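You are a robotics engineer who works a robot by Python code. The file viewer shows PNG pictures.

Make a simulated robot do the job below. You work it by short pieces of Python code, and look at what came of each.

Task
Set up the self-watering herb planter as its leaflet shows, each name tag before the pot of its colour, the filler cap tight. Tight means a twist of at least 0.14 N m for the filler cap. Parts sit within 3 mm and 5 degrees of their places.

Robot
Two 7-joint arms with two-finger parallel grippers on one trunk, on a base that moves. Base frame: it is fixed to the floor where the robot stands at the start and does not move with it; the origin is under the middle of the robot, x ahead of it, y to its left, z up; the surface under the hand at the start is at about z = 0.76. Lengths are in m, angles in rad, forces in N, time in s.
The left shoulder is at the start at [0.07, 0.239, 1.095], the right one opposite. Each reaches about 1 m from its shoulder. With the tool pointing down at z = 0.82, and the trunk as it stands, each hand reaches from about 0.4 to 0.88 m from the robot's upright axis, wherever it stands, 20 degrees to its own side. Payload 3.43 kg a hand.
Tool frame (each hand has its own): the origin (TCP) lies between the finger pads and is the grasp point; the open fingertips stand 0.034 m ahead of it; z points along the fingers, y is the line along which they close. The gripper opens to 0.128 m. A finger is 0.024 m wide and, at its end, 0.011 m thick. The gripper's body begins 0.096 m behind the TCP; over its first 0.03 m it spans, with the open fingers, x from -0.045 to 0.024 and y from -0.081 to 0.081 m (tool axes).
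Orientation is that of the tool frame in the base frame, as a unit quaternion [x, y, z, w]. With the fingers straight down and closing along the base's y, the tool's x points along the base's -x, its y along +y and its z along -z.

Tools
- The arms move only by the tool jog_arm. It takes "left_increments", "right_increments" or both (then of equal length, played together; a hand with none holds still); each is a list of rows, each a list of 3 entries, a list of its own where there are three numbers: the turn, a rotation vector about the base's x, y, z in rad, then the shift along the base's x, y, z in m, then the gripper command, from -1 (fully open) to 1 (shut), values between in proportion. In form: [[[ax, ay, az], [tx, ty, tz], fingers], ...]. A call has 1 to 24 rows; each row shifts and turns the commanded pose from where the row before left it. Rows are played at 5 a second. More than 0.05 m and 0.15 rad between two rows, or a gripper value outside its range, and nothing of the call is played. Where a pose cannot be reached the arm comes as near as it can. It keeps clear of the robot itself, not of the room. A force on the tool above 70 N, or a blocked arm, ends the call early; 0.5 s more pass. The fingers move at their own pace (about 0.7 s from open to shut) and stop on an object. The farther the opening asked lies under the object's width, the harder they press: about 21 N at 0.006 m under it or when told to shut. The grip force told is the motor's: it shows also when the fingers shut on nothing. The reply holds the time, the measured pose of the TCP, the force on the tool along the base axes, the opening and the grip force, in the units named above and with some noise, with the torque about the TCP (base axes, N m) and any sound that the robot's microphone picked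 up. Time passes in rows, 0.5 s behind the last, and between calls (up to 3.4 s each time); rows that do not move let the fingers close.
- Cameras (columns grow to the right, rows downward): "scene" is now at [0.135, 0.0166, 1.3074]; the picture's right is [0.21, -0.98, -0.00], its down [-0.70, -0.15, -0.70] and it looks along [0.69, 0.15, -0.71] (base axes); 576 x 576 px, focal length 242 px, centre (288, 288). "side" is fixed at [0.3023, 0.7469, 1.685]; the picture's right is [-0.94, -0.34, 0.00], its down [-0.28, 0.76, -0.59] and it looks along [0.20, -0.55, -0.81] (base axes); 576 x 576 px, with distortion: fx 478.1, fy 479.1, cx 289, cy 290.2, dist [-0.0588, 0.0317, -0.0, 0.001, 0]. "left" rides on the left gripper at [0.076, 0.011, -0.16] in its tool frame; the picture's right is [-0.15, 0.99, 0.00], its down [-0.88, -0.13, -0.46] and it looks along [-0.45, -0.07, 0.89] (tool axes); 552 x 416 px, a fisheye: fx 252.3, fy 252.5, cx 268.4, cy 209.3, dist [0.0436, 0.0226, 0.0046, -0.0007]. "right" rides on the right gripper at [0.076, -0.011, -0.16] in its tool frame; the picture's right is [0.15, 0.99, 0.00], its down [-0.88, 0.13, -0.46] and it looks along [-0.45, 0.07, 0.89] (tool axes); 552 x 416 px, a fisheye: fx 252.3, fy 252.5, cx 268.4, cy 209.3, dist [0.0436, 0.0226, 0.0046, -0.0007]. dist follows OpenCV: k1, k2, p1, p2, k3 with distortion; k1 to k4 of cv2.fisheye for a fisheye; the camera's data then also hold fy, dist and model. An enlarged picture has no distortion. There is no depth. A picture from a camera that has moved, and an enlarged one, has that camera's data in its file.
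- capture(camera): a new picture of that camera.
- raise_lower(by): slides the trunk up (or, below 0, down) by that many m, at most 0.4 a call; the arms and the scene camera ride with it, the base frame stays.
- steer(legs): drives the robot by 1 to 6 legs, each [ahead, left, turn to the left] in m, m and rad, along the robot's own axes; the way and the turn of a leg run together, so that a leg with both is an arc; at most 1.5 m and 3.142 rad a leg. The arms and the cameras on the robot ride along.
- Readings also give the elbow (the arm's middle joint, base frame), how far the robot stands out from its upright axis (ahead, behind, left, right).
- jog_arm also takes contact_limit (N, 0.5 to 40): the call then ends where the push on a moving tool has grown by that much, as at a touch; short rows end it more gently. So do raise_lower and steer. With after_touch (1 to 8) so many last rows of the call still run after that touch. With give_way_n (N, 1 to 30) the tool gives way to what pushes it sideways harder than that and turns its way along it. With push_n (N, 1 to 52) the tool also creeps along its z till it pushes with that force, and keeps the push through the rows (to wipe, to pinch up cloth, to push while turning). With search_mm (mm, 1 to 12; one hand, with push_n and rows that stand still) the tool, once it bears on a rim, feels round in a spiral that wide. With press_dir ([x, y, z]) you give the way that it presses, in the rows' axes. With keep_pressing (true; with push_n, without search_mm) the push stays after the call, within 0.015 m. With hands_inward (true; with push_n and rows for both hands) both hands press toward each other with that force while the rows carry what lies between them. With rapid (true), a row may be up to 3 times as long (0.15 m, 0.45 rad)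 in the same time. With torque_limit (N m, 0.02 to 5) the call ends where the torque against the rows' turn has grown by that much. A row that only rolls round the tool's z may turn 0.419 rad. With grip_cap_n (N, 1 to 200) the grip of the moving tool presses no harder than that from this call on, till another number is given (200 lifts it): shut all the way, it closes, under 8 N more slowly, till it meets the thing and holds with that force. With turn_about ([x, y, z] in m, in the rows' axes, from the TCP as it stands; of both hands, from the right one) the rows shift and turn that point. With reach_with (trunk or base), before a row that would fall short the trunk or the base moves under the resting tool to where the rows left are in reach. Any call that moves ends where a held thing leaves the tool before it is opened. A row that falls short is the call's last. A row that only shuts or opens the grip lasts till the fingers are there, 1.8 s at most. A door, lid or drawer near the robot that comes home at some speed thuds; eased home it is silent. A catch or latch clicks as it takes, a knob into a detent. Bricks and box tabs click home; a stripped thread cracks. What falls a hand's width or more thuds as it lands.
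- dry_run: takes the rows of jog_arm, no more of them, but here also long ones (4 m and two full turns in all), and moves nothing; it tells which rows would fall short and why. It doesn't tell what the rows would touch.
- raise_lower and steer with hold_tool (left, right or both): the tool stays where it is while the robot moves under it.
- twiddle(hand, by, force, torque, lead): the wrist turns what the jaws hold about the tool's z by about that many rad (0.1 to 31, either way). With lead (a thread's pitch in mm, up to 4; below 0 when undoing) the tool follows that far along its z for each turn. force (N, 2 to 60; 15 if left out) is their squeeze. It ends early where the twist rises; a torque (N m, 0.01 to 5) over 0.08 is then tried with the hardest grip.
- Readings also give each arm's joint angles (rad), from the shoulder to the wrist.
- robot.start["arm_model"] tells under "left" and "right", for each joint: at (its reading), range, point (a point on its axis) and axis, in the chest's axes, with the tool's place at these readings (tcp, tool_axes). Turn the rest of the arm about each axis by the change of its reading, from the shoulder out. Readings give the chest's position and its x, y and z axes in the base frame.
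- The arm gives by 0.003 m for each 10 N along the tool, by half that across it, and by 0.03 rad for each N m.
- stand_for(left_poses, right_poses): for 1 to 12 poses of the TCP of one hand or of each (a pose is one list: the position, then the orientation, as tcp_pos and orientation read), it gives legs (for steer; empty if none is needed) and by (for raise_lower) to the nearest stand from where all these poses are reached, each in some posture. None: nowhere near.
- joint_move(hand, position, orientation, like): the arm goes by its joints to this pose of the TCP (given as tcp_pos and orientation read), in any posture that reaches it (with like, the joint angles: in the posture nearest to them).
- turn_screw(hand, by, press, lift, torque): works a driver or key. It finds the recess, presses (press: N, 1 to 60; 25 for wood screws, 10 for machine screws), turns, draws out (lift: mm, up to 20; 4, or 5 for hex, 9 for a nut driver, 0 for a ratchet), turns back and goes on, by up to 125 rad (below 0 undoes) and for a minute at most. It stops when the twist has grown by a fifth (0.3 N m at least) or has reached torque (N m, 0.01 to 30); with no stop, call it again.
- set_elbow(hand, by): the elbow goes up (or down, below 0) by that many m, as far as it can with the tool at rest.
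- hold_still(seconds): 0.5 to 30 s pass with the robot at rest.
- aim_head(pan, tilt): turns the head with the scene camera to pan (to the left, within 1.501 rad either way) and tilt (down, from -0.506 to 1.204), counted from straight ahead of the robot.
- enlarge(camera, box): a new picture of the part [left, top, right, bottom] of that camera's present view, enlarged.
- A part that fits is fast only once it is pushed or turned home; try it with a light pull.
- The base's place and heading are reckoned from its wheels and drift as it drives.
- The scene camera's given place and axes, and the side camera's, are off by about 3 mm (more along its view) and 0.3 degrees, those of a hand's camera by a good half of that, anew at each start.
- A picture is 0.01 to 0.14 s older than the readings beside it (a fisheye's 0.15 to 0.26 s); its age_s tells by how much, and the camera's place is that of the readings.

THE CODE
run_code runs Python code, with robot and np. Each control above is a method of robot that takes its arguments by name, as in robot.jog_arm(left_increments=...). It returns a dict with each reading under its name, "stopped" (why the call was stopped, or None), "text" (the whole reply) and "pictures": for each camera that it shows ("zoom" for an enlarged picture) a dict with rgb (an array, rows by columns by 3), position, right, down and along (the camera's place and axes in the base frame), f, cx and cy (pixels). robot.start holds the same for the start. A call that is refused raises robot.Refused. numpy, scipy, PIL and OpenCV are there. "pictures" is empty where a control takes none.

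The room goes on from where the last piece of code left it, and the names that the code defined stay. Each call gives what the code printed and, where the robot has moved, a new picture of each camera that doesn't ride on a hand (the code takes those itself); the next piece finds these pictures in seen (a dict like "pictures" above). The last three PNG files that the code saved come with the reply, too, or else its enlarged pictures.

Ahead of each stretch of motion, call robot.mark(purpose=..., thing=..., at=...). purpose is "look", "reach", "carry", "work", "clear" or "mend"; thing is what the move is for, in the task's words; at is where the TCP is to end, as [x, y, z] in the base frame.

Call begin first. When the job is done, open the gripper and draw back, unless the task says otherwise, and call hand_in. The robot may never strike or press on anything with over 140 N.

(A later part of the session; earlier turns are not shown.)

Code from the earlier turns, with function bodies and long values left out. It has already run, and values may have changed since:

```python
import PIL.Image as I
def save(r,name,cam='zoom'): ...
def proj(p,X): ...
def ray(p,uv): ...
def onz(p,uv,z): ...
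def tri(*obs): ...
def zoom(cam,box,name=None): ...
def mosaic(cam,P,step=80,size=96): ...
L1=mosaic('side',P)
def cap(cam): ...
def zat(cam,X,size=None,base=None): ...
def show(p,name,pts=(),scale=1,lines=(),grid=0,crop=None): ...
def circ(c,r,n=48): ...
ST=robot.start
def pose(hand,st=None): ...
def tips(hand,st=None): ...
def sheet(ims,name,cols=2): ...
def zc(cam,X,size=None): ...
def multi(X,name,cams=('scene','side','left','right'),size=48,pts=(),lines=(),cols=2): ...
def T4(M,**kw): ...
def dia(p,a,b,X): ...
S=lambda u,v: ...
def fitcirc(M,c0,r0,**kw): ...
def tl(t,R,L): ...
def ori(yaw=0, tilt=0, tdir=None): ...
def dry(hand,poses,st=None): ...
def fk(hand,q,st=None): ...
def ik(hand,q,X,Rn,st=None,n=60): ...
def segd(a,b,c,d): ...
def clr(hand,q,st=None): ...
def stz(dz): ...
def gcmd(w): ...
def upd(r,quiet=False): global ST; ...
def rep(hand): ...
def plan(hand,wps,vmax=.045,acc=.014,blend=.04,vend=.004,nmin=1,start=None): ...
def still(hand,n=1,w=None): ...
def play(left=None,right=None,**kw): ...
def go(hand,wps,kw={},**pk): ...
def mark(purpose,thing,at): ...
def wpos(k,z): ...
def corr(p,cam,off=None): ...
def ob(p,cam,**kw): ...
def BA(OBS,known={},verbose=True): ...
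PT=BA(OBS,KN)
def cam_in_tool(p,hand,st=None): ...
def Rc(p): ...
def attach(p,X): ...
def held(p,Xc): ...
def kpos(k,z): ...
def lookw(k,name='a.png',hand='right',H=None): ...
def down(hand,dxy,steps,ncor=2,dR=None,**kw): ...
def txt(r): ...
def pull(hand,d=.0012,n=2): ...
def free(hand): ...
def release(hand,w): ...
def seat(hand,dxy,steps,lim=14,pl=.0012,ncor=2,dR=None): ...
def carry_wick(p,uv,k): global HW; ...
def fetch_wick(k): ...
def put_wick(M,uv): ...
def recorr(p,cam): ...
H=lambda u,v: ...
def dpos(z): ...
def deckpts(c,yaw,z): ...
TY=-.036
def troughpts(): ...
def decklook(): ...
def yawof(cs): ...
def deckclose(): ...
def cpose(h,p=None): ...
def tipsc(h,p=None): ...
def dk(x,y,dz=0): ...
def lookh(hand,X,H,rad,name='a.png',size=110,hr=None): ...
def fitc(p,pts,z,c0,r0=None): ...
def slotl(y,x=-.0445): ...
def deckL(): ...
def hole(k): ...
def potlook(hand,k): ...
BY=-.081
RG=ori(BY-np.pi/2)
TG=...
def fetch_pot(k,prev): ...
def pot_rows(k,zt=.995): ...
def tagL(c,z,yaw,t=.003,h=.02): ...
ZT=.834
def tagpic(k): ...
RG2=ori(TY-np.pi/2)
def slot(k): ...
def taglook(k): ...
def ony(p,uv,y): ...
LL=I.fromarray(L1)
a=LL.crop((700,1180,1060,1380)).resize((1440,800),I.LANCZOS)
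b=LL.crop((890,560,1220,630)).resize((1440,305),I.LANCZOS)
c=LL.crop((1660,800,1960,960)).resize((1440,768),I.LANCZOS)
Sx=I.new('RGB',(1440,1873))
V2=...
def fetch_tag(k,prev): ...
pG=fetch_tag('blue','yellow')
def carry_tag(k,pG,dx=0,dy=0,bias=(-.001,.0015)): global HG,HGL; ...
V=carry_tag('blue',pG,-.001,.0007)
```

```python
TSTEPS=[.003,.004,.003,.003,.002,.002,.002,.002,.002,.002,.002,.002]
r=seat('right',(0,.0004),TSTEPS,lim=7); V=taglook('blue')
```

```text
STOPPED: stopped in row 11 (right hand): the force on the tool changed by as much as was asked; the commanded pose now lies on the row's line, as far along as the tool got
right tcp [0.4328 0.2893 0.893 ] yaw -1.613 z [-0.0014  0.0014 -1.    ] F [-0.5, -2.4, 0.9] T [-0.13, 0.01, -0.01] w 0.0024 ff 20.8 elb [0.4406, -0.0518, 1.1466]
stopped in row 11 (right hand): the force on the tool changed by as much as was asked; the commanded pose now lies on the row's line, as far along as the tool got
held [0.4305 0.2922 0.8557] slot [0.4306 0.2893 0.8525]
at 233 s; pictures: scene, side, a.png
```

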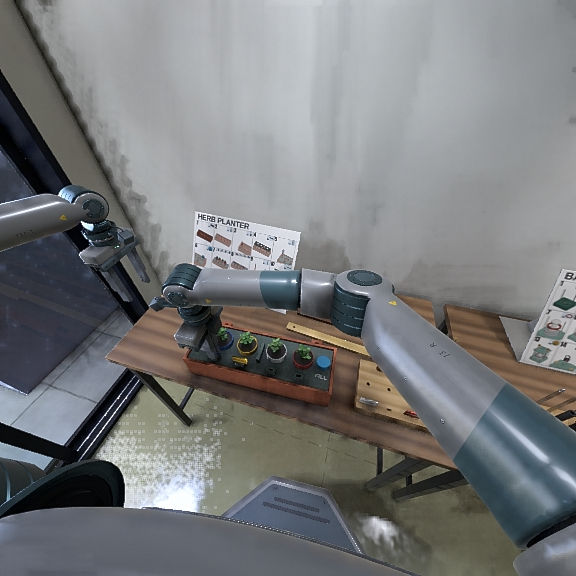

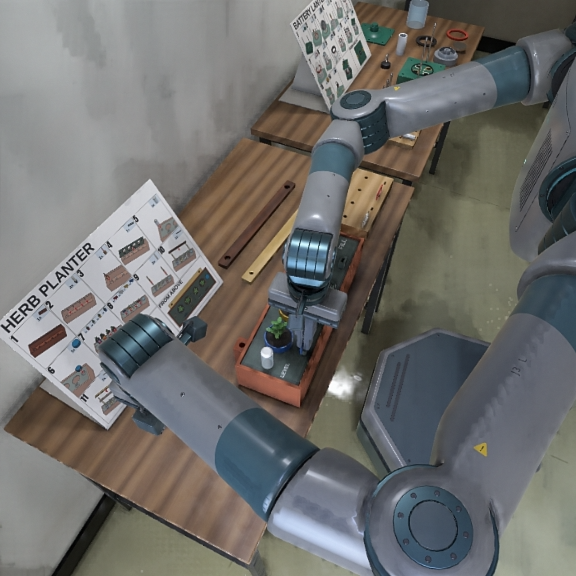

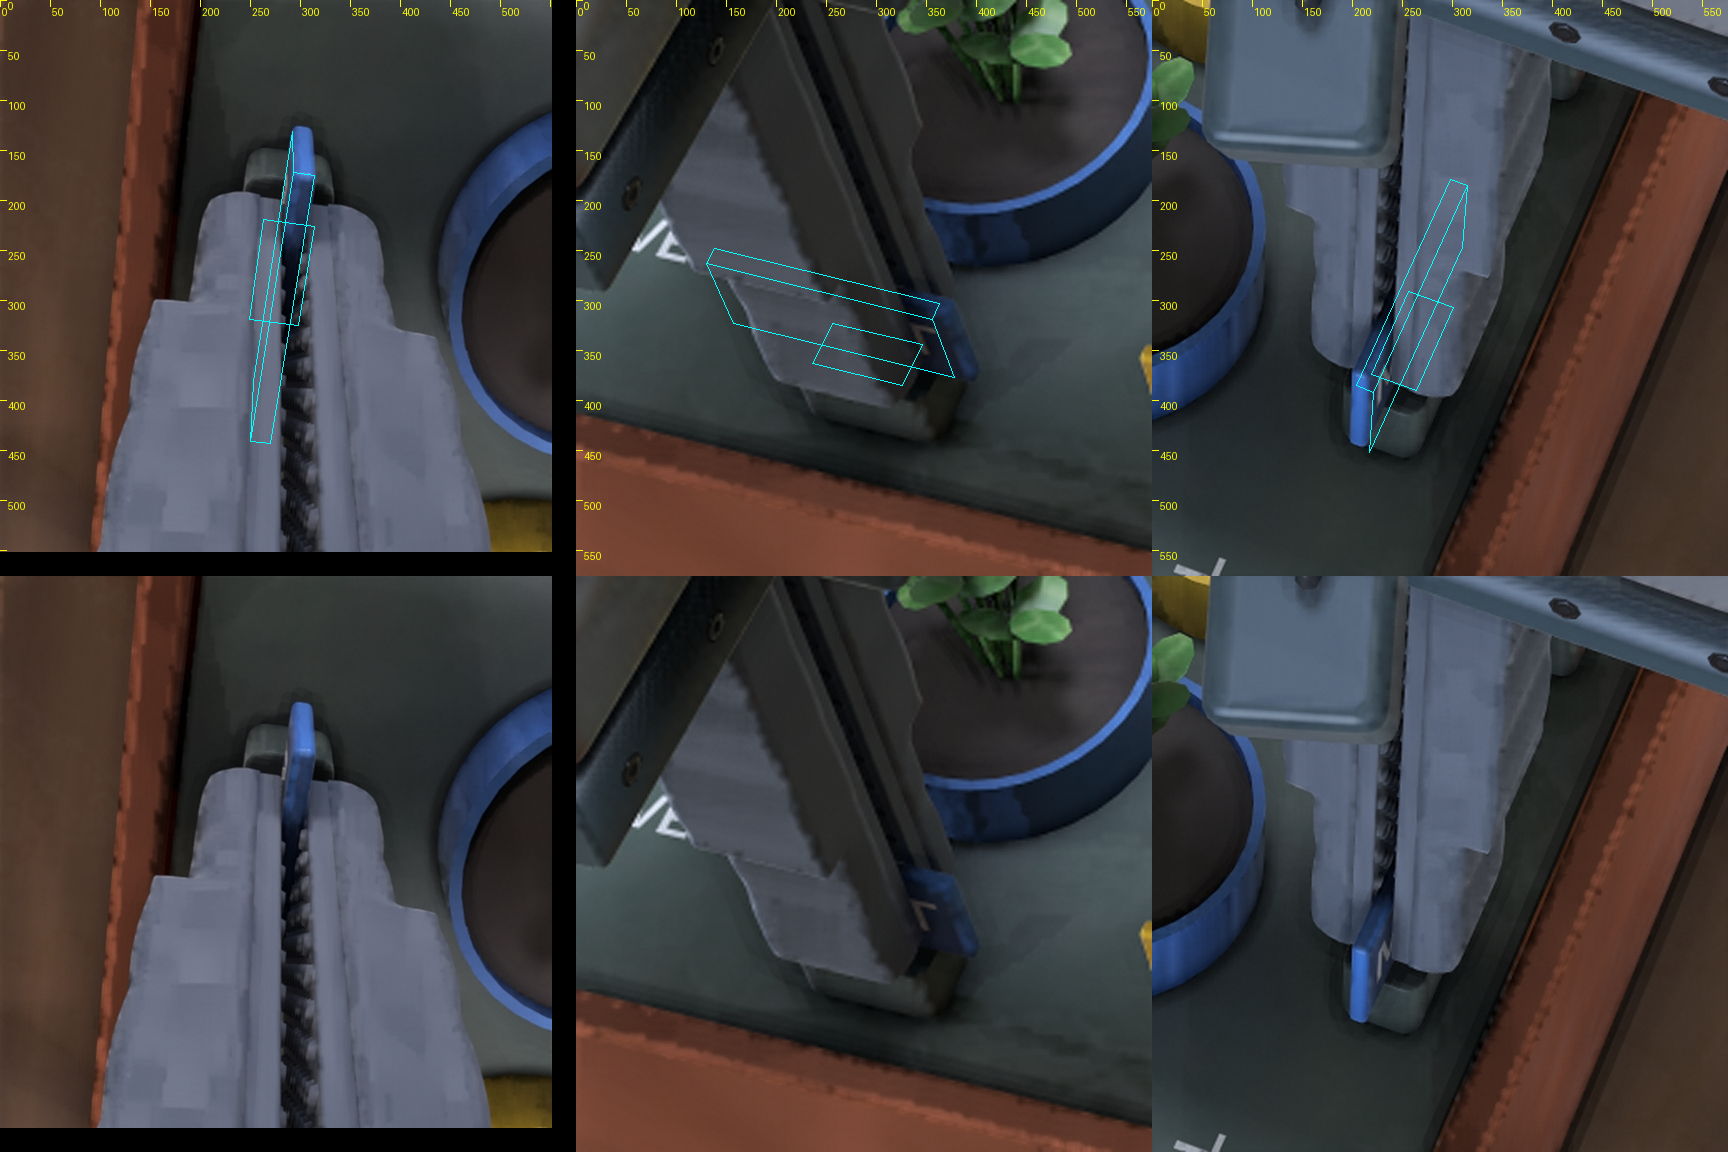

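```python
pG=fetch_tag('red','blue')
```

```text
right tcp [ 0.4009 -0.2523  0.8327] yaw -1.651 z [ 0.0031  0.0055 -1.    ] F [-1.0, -1.2, 1.6] T [0.0, 0.02, 0.03] w 0.0023 ff 21.0 elb [0.311, -0.579, 1.1387]
[ 0.3993 -0.2512  0.8338]
at 240 s; pictures: scene, side, a.png
```

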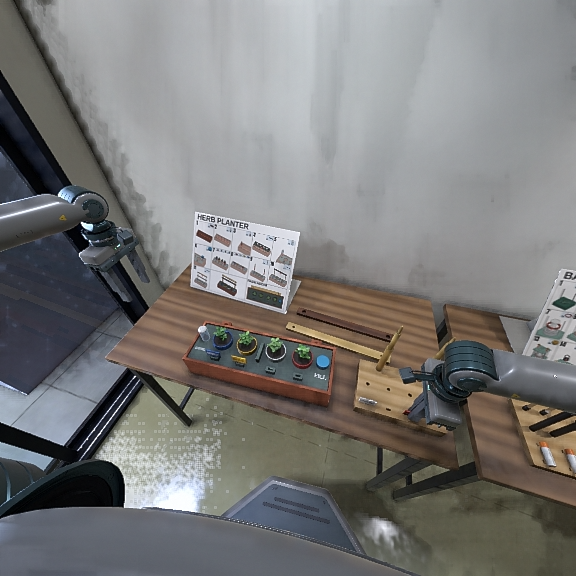

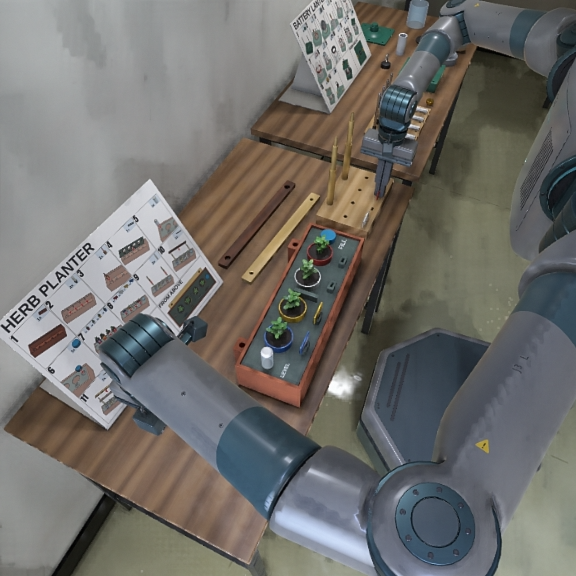

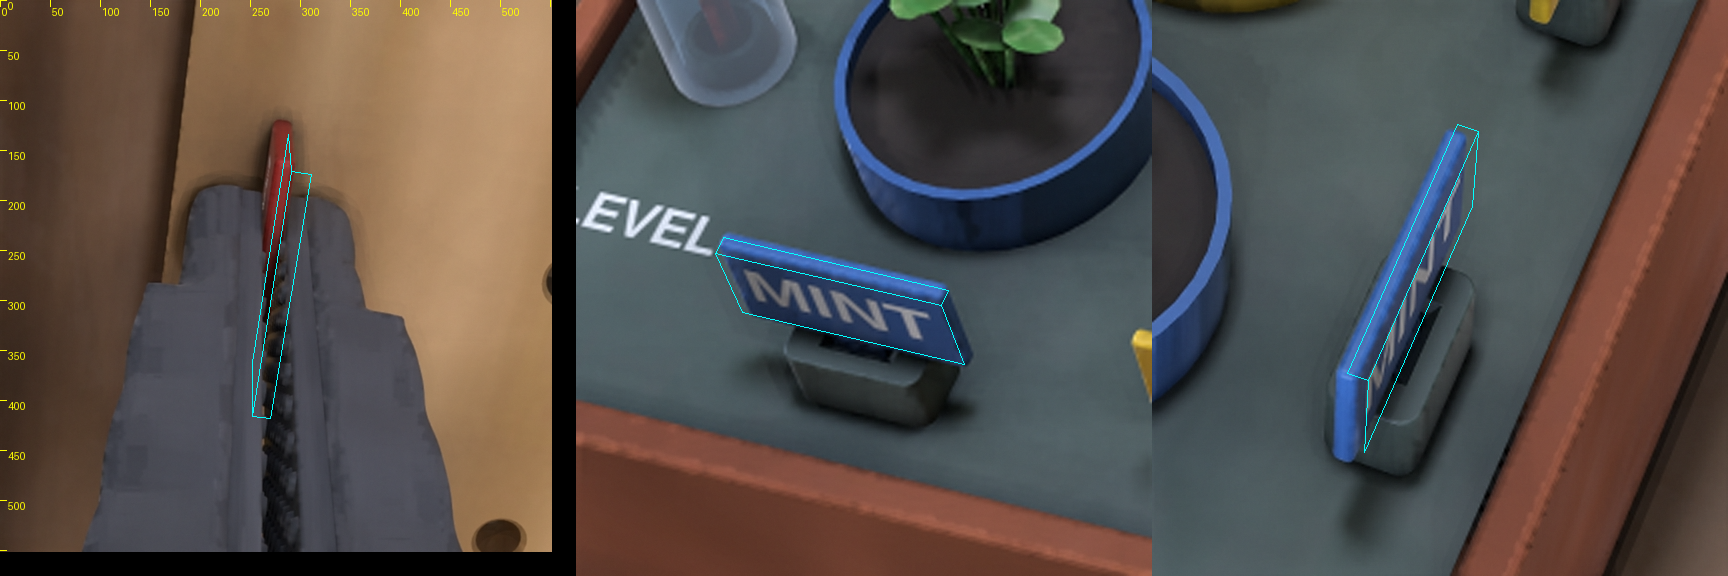

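```python
V=carry_tag('red',pG,-.003,.0014,bias=(-.001,.001))
```

```text
right tcp [0.4219 0.0473 0.9135] yaw -1.610 z [-0.0056  0.0029 -1.    ] F [0.6, 0.5, -0.3] T [-0.01, -0.03, 0.0] w 0.0023 ff 20.8 elb [0.4803, -0.2888, 1.1427]
held [0.4224 0.0492 0.8766] slot [0.422  0.0495 0.8525]
at 243 s; pictures: scene, side, a.png
```

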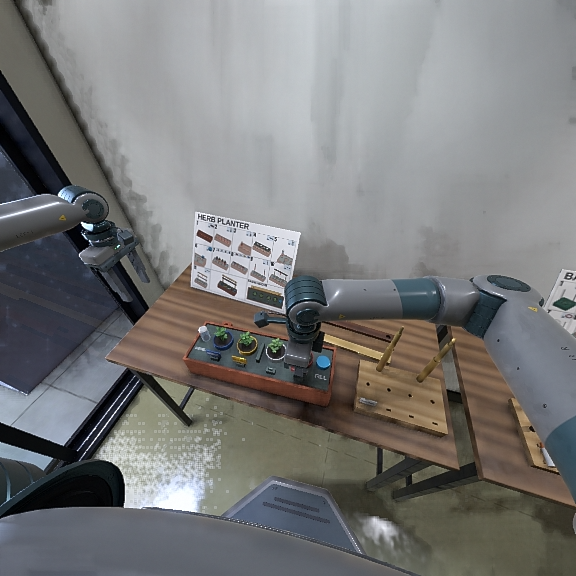

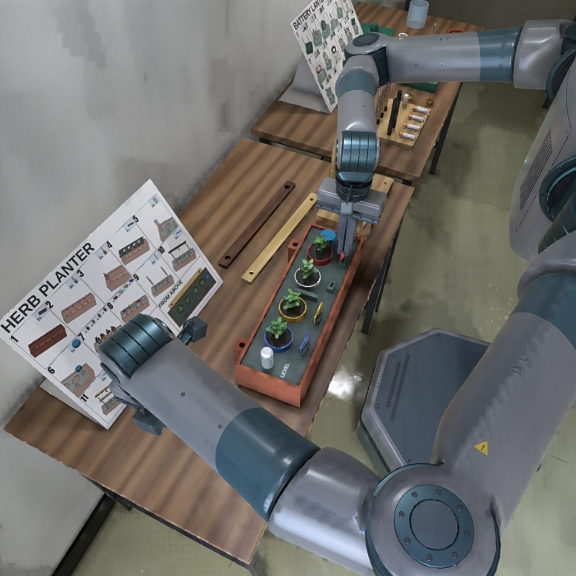

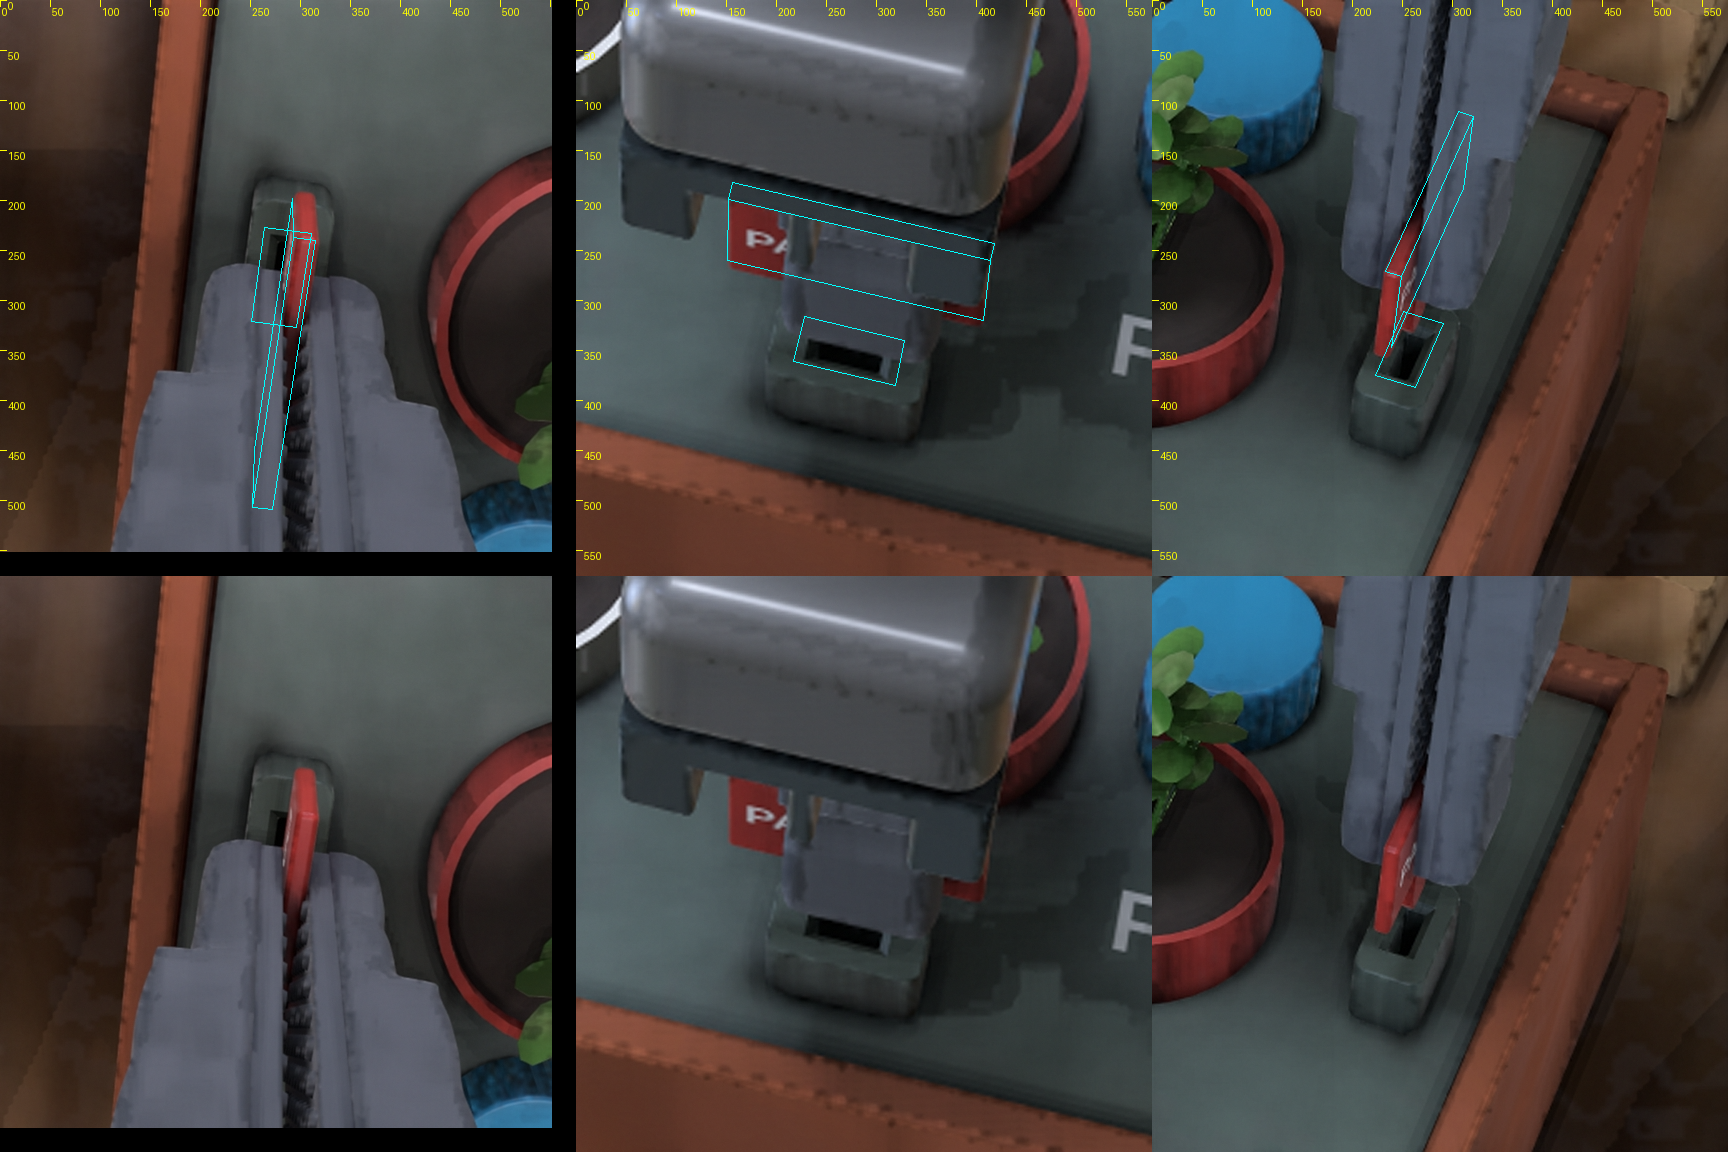

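```python
r=seat('right',(-.0004,.0006),TSTEPS,lim=7)
if ST['right_tcp_pos'][2]<.8945: pG=fetch_tag('white','red')
else: V=taglook('red')
```

```text
STOPPED: stopped in row 11 (right hand): the force on the tool changed by as much as was asked; the commanded pose now lies on the row's line, as far along as the tool got
right tcp [0.4222 0.0471 0.8928] yaw -1.610 z [-0.0014  0.0014 -1.    ] F [0.3, 0.1, 0.3] T [0.01, 0.03, 0.01] w 0.0023 ff 21.2 elb [0.4796, -0.288, 1.1254]
stopped in row 11 (right hand): the force on the tool changed by as much as was asked; the commanded pose now lies on the row's line, as far along as the tool got
right tcp [ 0.4123 -0.1415  0.8324] yaw -1.651 z [-0.0043 -0.0012 -1.    ] F [-0.9, 1.2, -0.8] T [0.03, 0.01, 0.04] w 0.0021 ff 20.6 elb [0.3958, -0.4768, 1.1074]
[ 0.4123 -0.1408  0.8323]
at 250 s; pictures: scene, side, a.png
```

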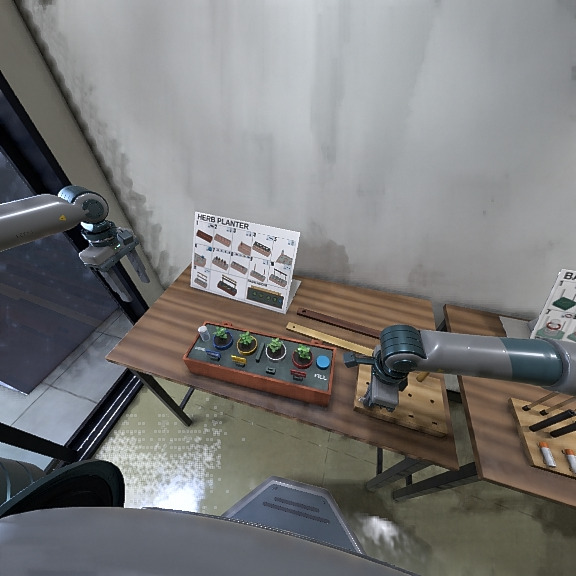

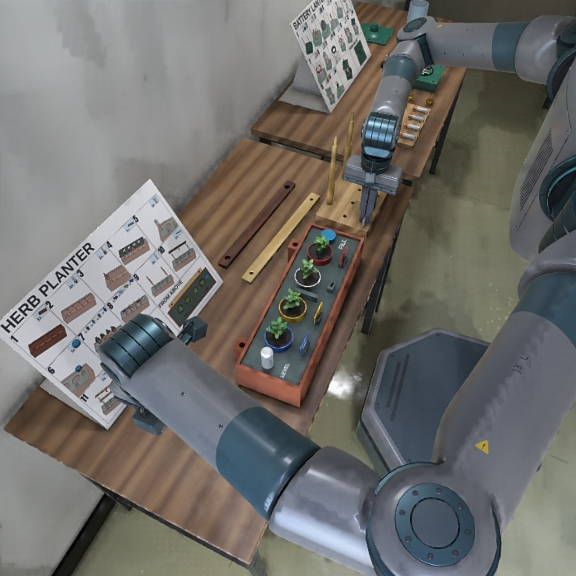

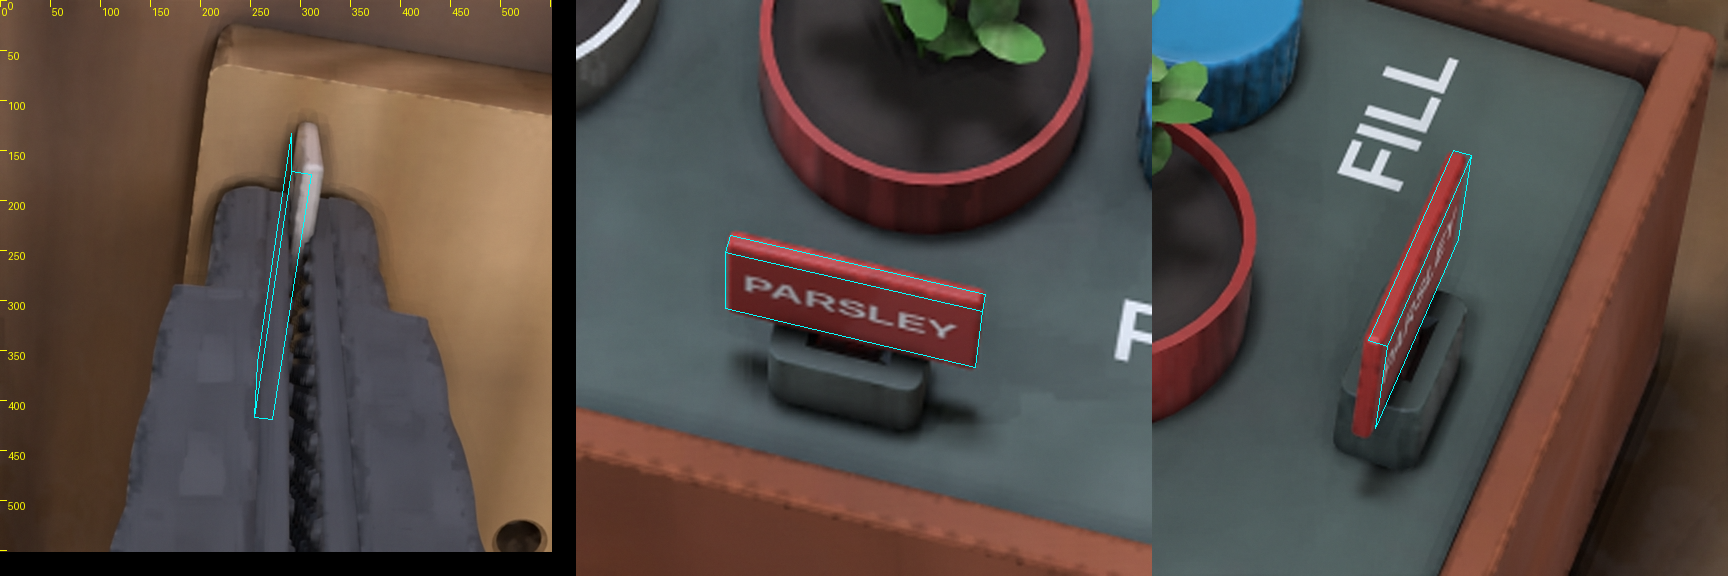

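```python
V=carry_tag('white',pG,.0017,.001,bias=(-.0008,.0012))
```

```text
right tcp [0.4227 0.124  0.9142] yaw -1.613 z [ 0.0044  0.007  -1.    ] F [-0.2, 0.2, -0.3] T [0.04, 0.01, 0.01] w 0.0021 ff 22.0 elb [0.485, -0.2096, 1.1395]
held [0.4231 0.1261 0.8789] slot [0.4247 0.1254 0.8525]
at 252 s; pictures: scene, side, a.png
```

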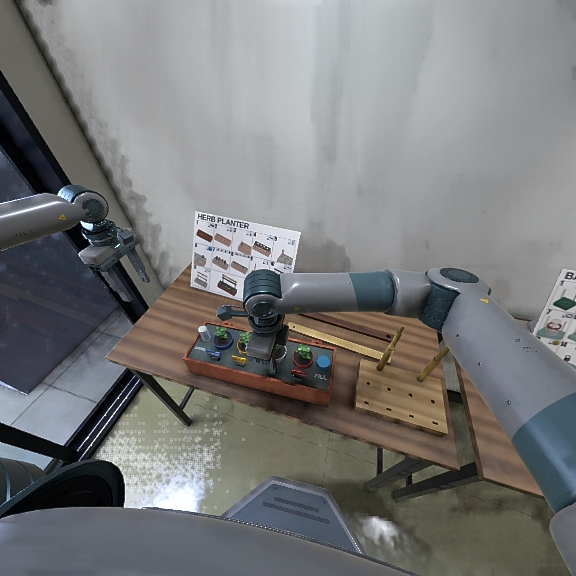

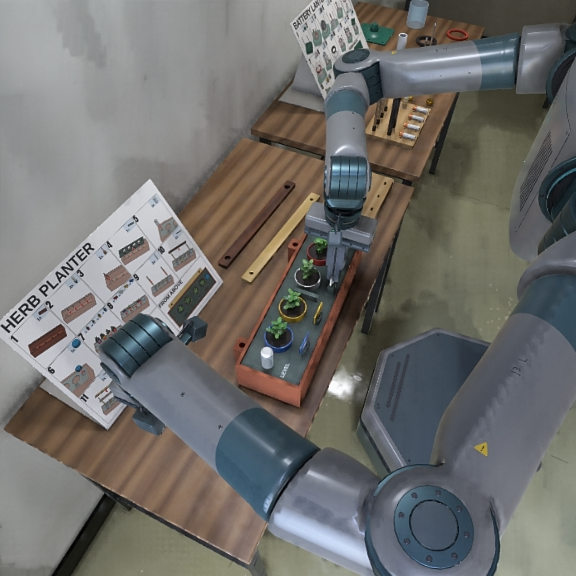

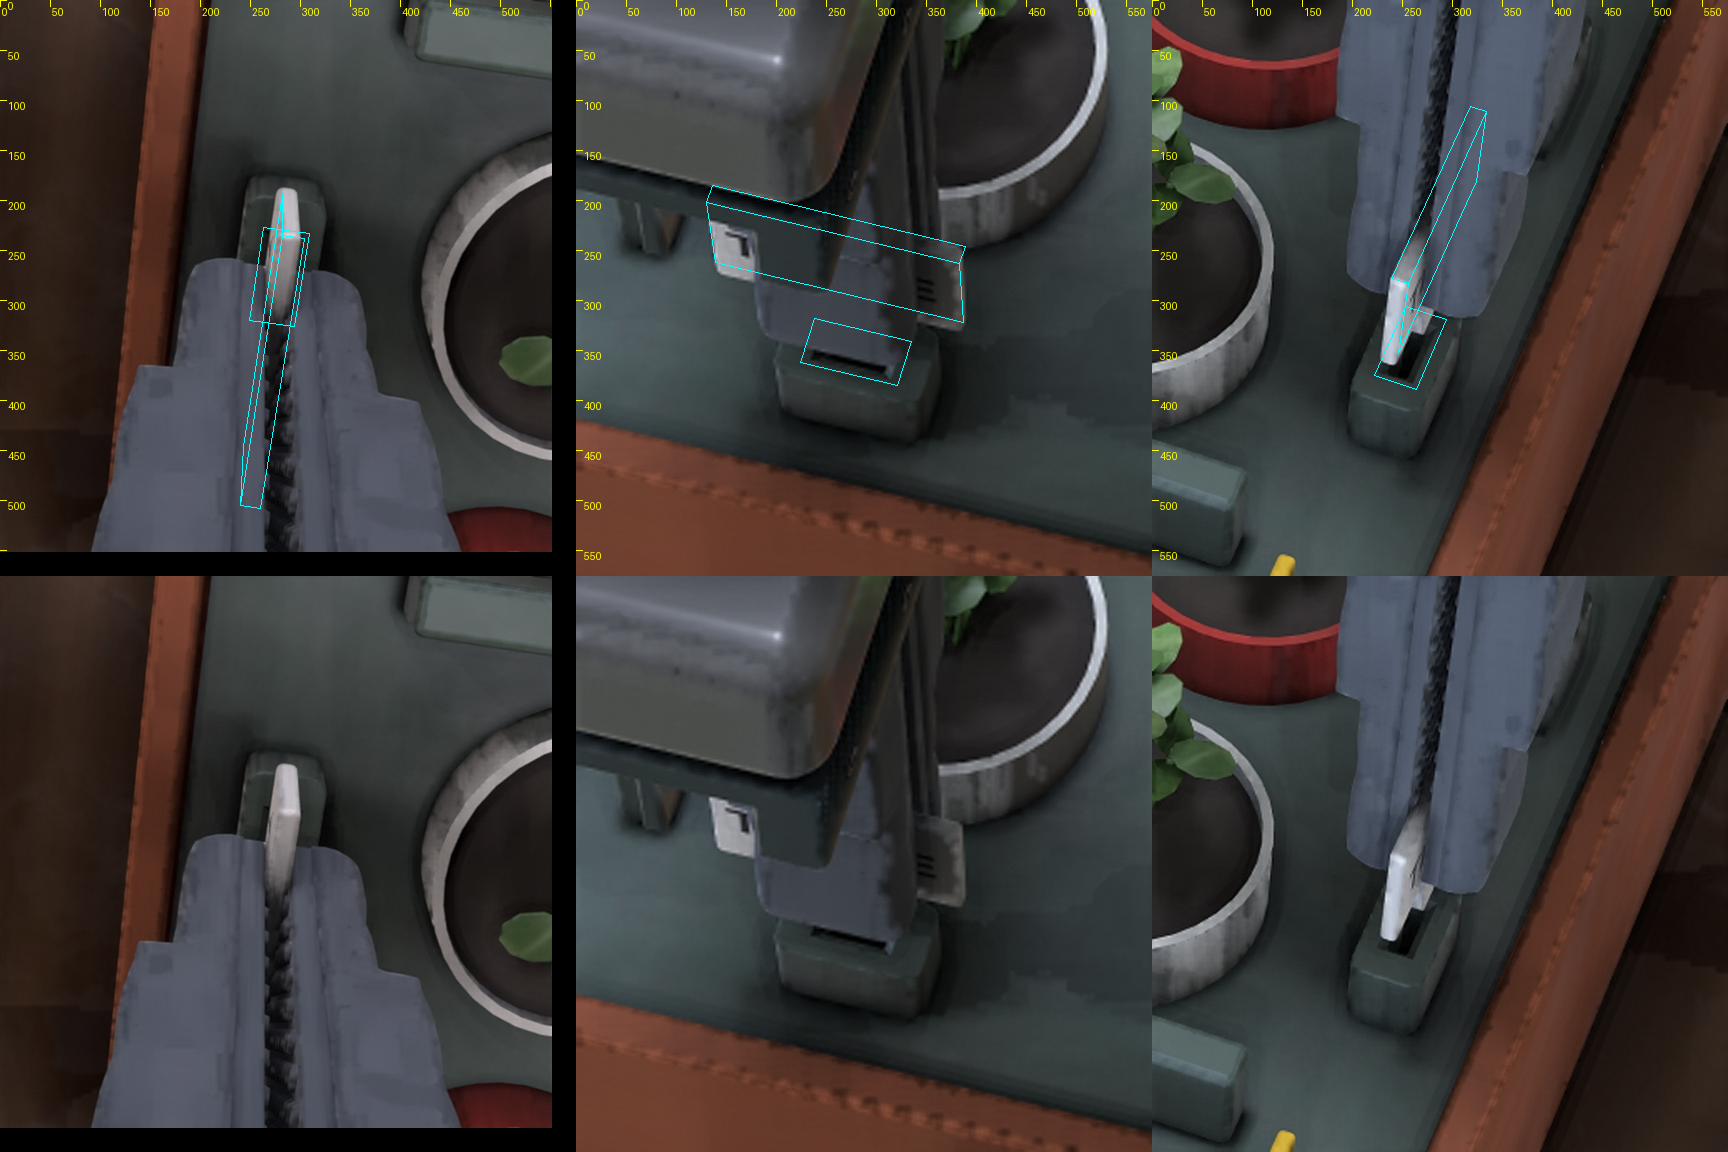

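```python
r=seat('right',(.0015,-.0003),TSTEPS,lim=7)
PS={'R':PT['pR'].copy(),'L':PT['pL'].copy()}
PO={'L':np.array([.5187,-.1757]),'R':np.array([.5101,-.2868])}
def postL(c,z0=.794):
    return [circ(np.r_[c[:2],z0],.0082),circ(np.r_[c[:2],z0+.115],.0082),circ(np.r_[c[:2],z0+.187],.006),circ(np.r_[c[:2],z0+.210],.002)]
L=postL(PO['L'])+postL(PO['R'])+[circ(PS[k],.0075) for k in PS]
V=[zc('side',np.r_[PO['L'],.9],130),zc('scene',np.r_[PO['L']-[0,.05],.9],130),zc('side',PS['L'],32),zc('side',PS['R'],32),zc('scene',PS['L'],24),zc('scene',PS['R'],24)]
sheet([show(q,None,grid=50,lines=L) for q in V],'a.png',3)
```

```text
STOPPED: stopped in row 12 (right hand): the force on the tool changed by as much as was asked; the commanded pose now lies on the row's line, as far along as the tool got
right tcp [0.4254 0.1239 0.8915] yaw -1.613 z [ 0.0044  0.007  -1.    ] F [-0.8, 0.0, 0.4] T [-0.01, 0.02, -0.01] w 0.0021 ff 20.9 elb [0.481, -0.216, 1.128]
stopped in row 12 (right hand): the force on the tool changed by as much as was asked; the commanded pose now lies on the row's line, as far along as the tool got
at 255 s; pictures: scene, side, a.png
```

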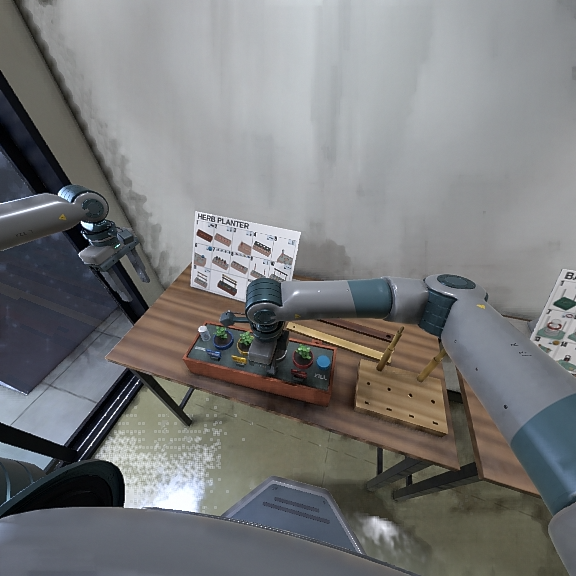

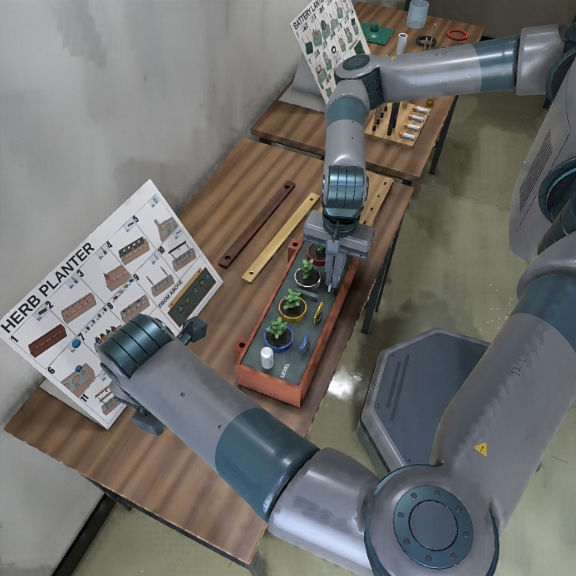

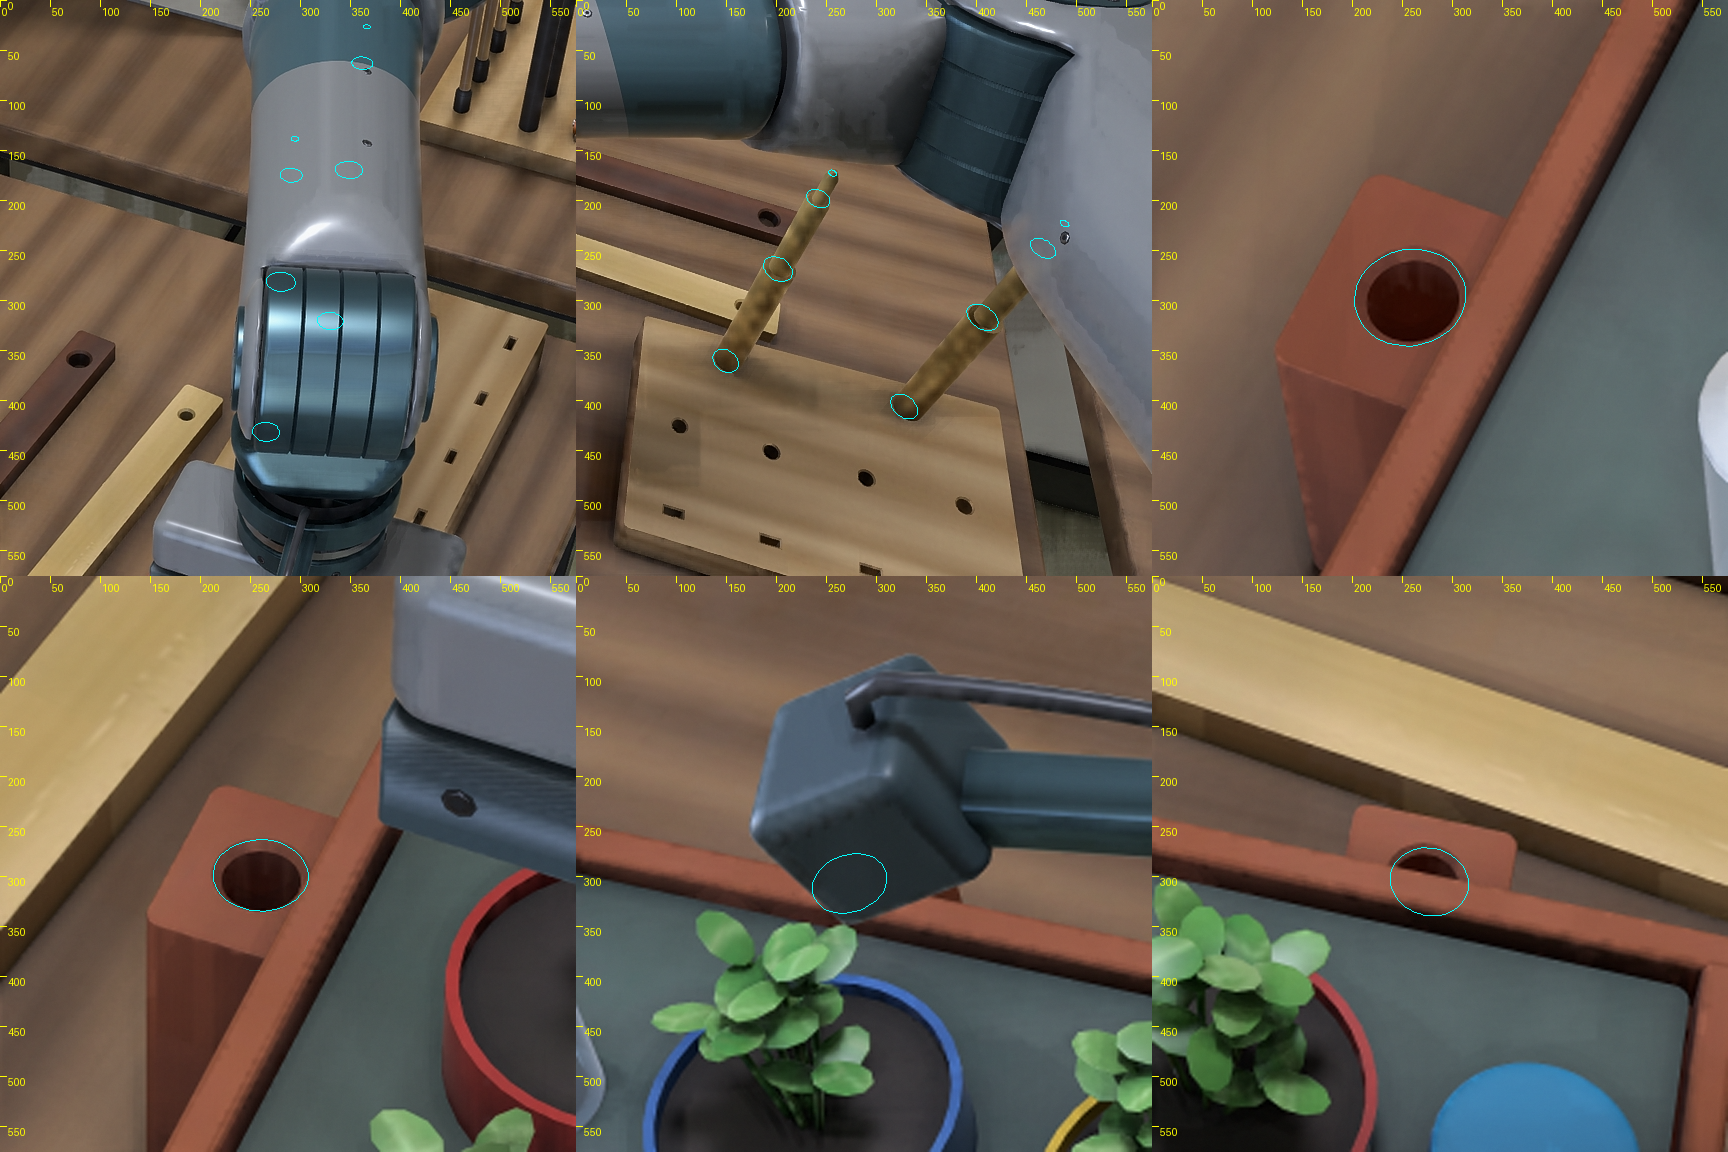

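```python
ZO=.948; RO=RG2
print(dry('right',[([.425,.124,.96],RO),([.5187,-.05,.955],RO),(np.r_[PO['L'],ZO],RO),(np.r_[PO['L'],1.045],RO),(np.r_[PS['L'][:2],1.045],RO),(np.r_[PS['L'][:2],.97],RO),(np.r_[PS['L'][:2],1.08],RO)]))
mark('clear','white name tag',pose('right')[0]+[0,0,.05]); release('right',.012)
t,R=cpose('right'); mark('reach','post',np.r_[PO['L'],ZO])
rows=plan('right',[(np.r_[t[:2],.962],None,.013),(np.r_[PO['L']+[.004,.13],.958],RO,.046),(np.r_[PO['L'],ZO],RO,.04)],blend=[.03,.05],start=(t,R))
play(right=rows+still('right',1,.04)); rep('right'); print(cpose('right')[0])
def postpic(c,z0=.794,name='a.png'):
    L=postL(c,z0); V=[zc('right',np.r_[c[:2],z0+.1],150),zc('side',np.r_[c[:2],z0+.1],110),zc('scene',np.r_[c[:2],z0+.08],80)]
    sheet([show(q,None,grid=50,lines=L+tipsc('right')) for q in V],name,3); return V
V=postpic(PO['L'])
```

```text
right hand would fall short: row 5, 6, 7 (row 5: joint 2 at its end (1 is at the shoulder); short by 0.032 m and 0.0 rad; no clear posture reaches the last pose from here; it does with the base 0.071 m ahead and 0.071 to the left; it does with the tool turned by [0.262, 0.0, 0.0] rad about the base axes; with reach_with the robot looks for a place from which the rows are in reach)
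right tcp [ 0.5187 -0.1766  0.9475] yaw -1.608 z [-0.0028  0.0001 -1.    ] F [-0.3, 0.2, 0.4] T [0.02, 0.0, 0.02] w 0.0401 ff 0.1 elb [0.4047, -0.4966, 1.1833]
[ 0.5176 -0.1736  0.9488]
at 259 s; pictures: scene, side, a.png
```

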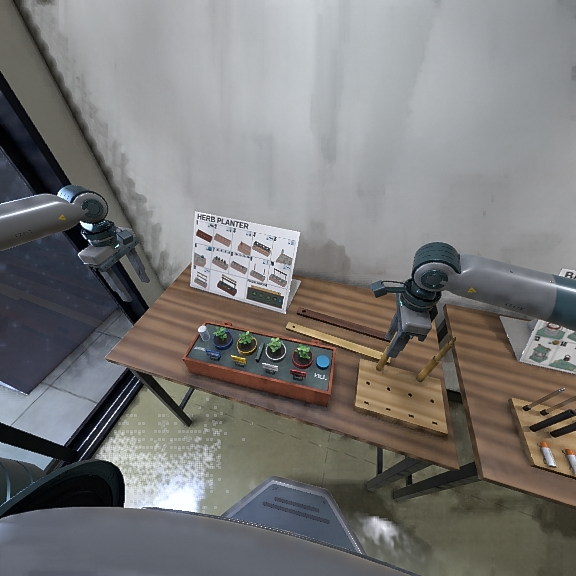

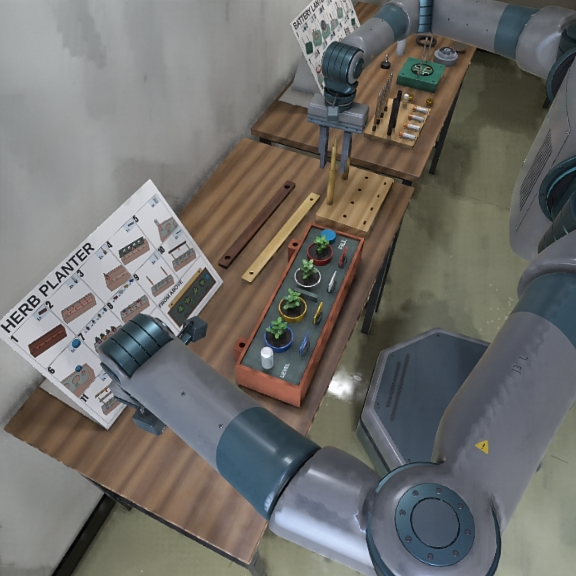

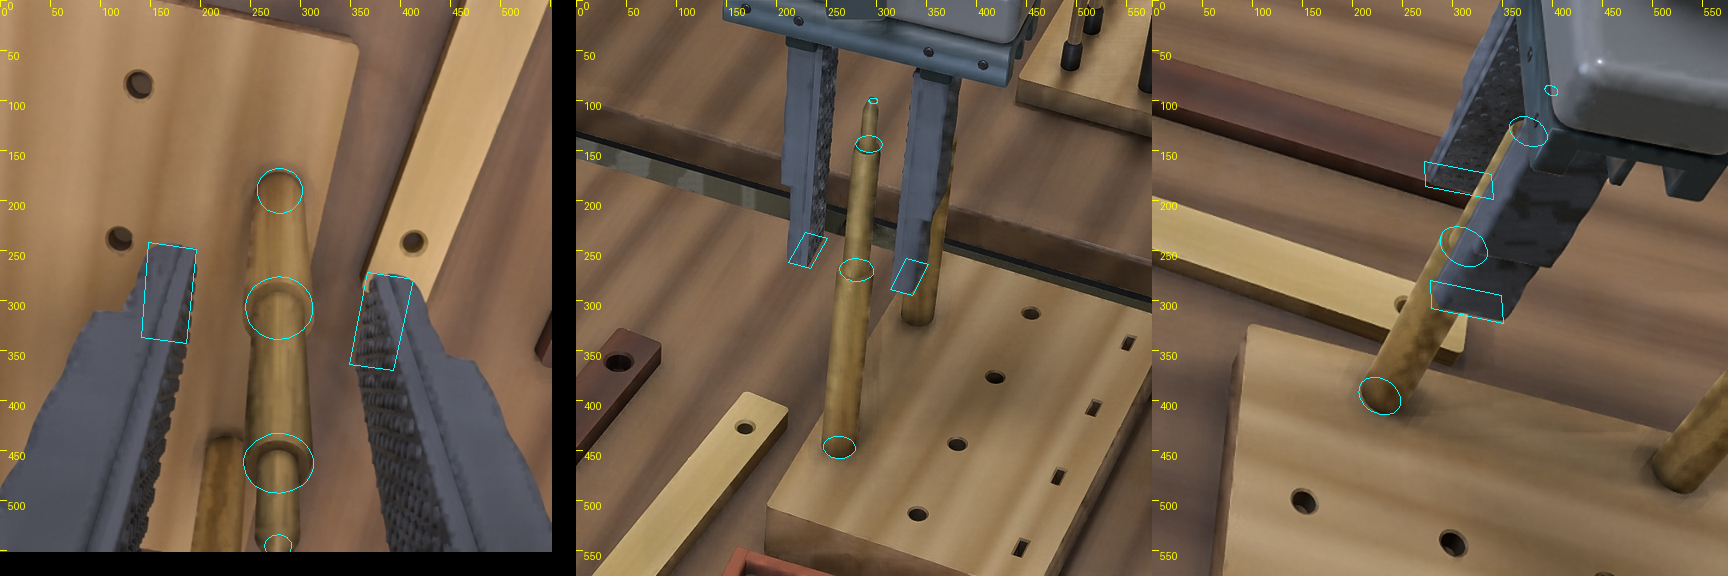

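```python
play(right=still('right',1,0)); rep('right')
pO=zc('right',np.r_[PO['L'],.894],150); t,R=cpose('right')
show(pO,'b.png',grid=50,lines=postL(PO['L']),scale=1.5)
HO=attach(pO,np.r_[PO['L'],.794]); HO2=attach(pO,np.r_[PO['L'],1.004])
tg=PS['R'][:2]+(t[:2]-PO['L'])
mark('carry','post',np.r_[tg,.9725])
rows=plan('right',[(np.r_[t[:2],1.045],None,None),(np.r_[tg+[.004,0],1.045],None,None),(np.r_[tg,1.014],None,None)],blend=[.045,.02],start=(t,R),acc=.01)
play(right=rows+still('right',2)); rep('right')
def postlook(k):
    p=zc('right',PS[k]+[0,0,.02],80); A=held(p,HO); B=held(p,HO2); ax=(B-A)/np.linalg.norm(B-A); print('shoulder',A,'tip',B,'socket',PS[k])
    L=[circ(PS[k],.0078),circ(A,.0082),circ(A-ax*.025,.006),circ(A+ax*.115,.0082)]
    V=[p,zc('scene',PS[k]+[0,0,.03],40),zc('side',PS[k]+[0,0,.02],48)]
    sheet([show(q,None,grid=50,lines=L) for q in V]+[show(q,None) for q in V],'a.png',3); return V
V=postlook('R')
```

```text
right tcp [ 0.5191 -0.1768  0.9471] yaw -1.608 z [-0.0028  0.0001 -1.    ] F [0.4, -0.3, 0.8] T [0.02, -0.08, -0.04] w 0.0115 ff 20.6 elb [0.4047, -0.4966, 1.1833]
right tcp [0.5504 0.0132 1.0118] yaw -1.605 z [-0.0015 -0.0042 -1.    ] F [0.1, -0.4, 0.2] T [-0.02, -0.01, -0.03] w 0.0115 ff 21.4 elb [0.4915, -0.3218, 1.2219]
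shoulder [0.5497 0.0119 0.8571] tip [0.5494 0.0129 1.0671] socket [0.5494 0.0135 0.8178]
at 263 s; pictures: scene, side, b.png, a.png
```

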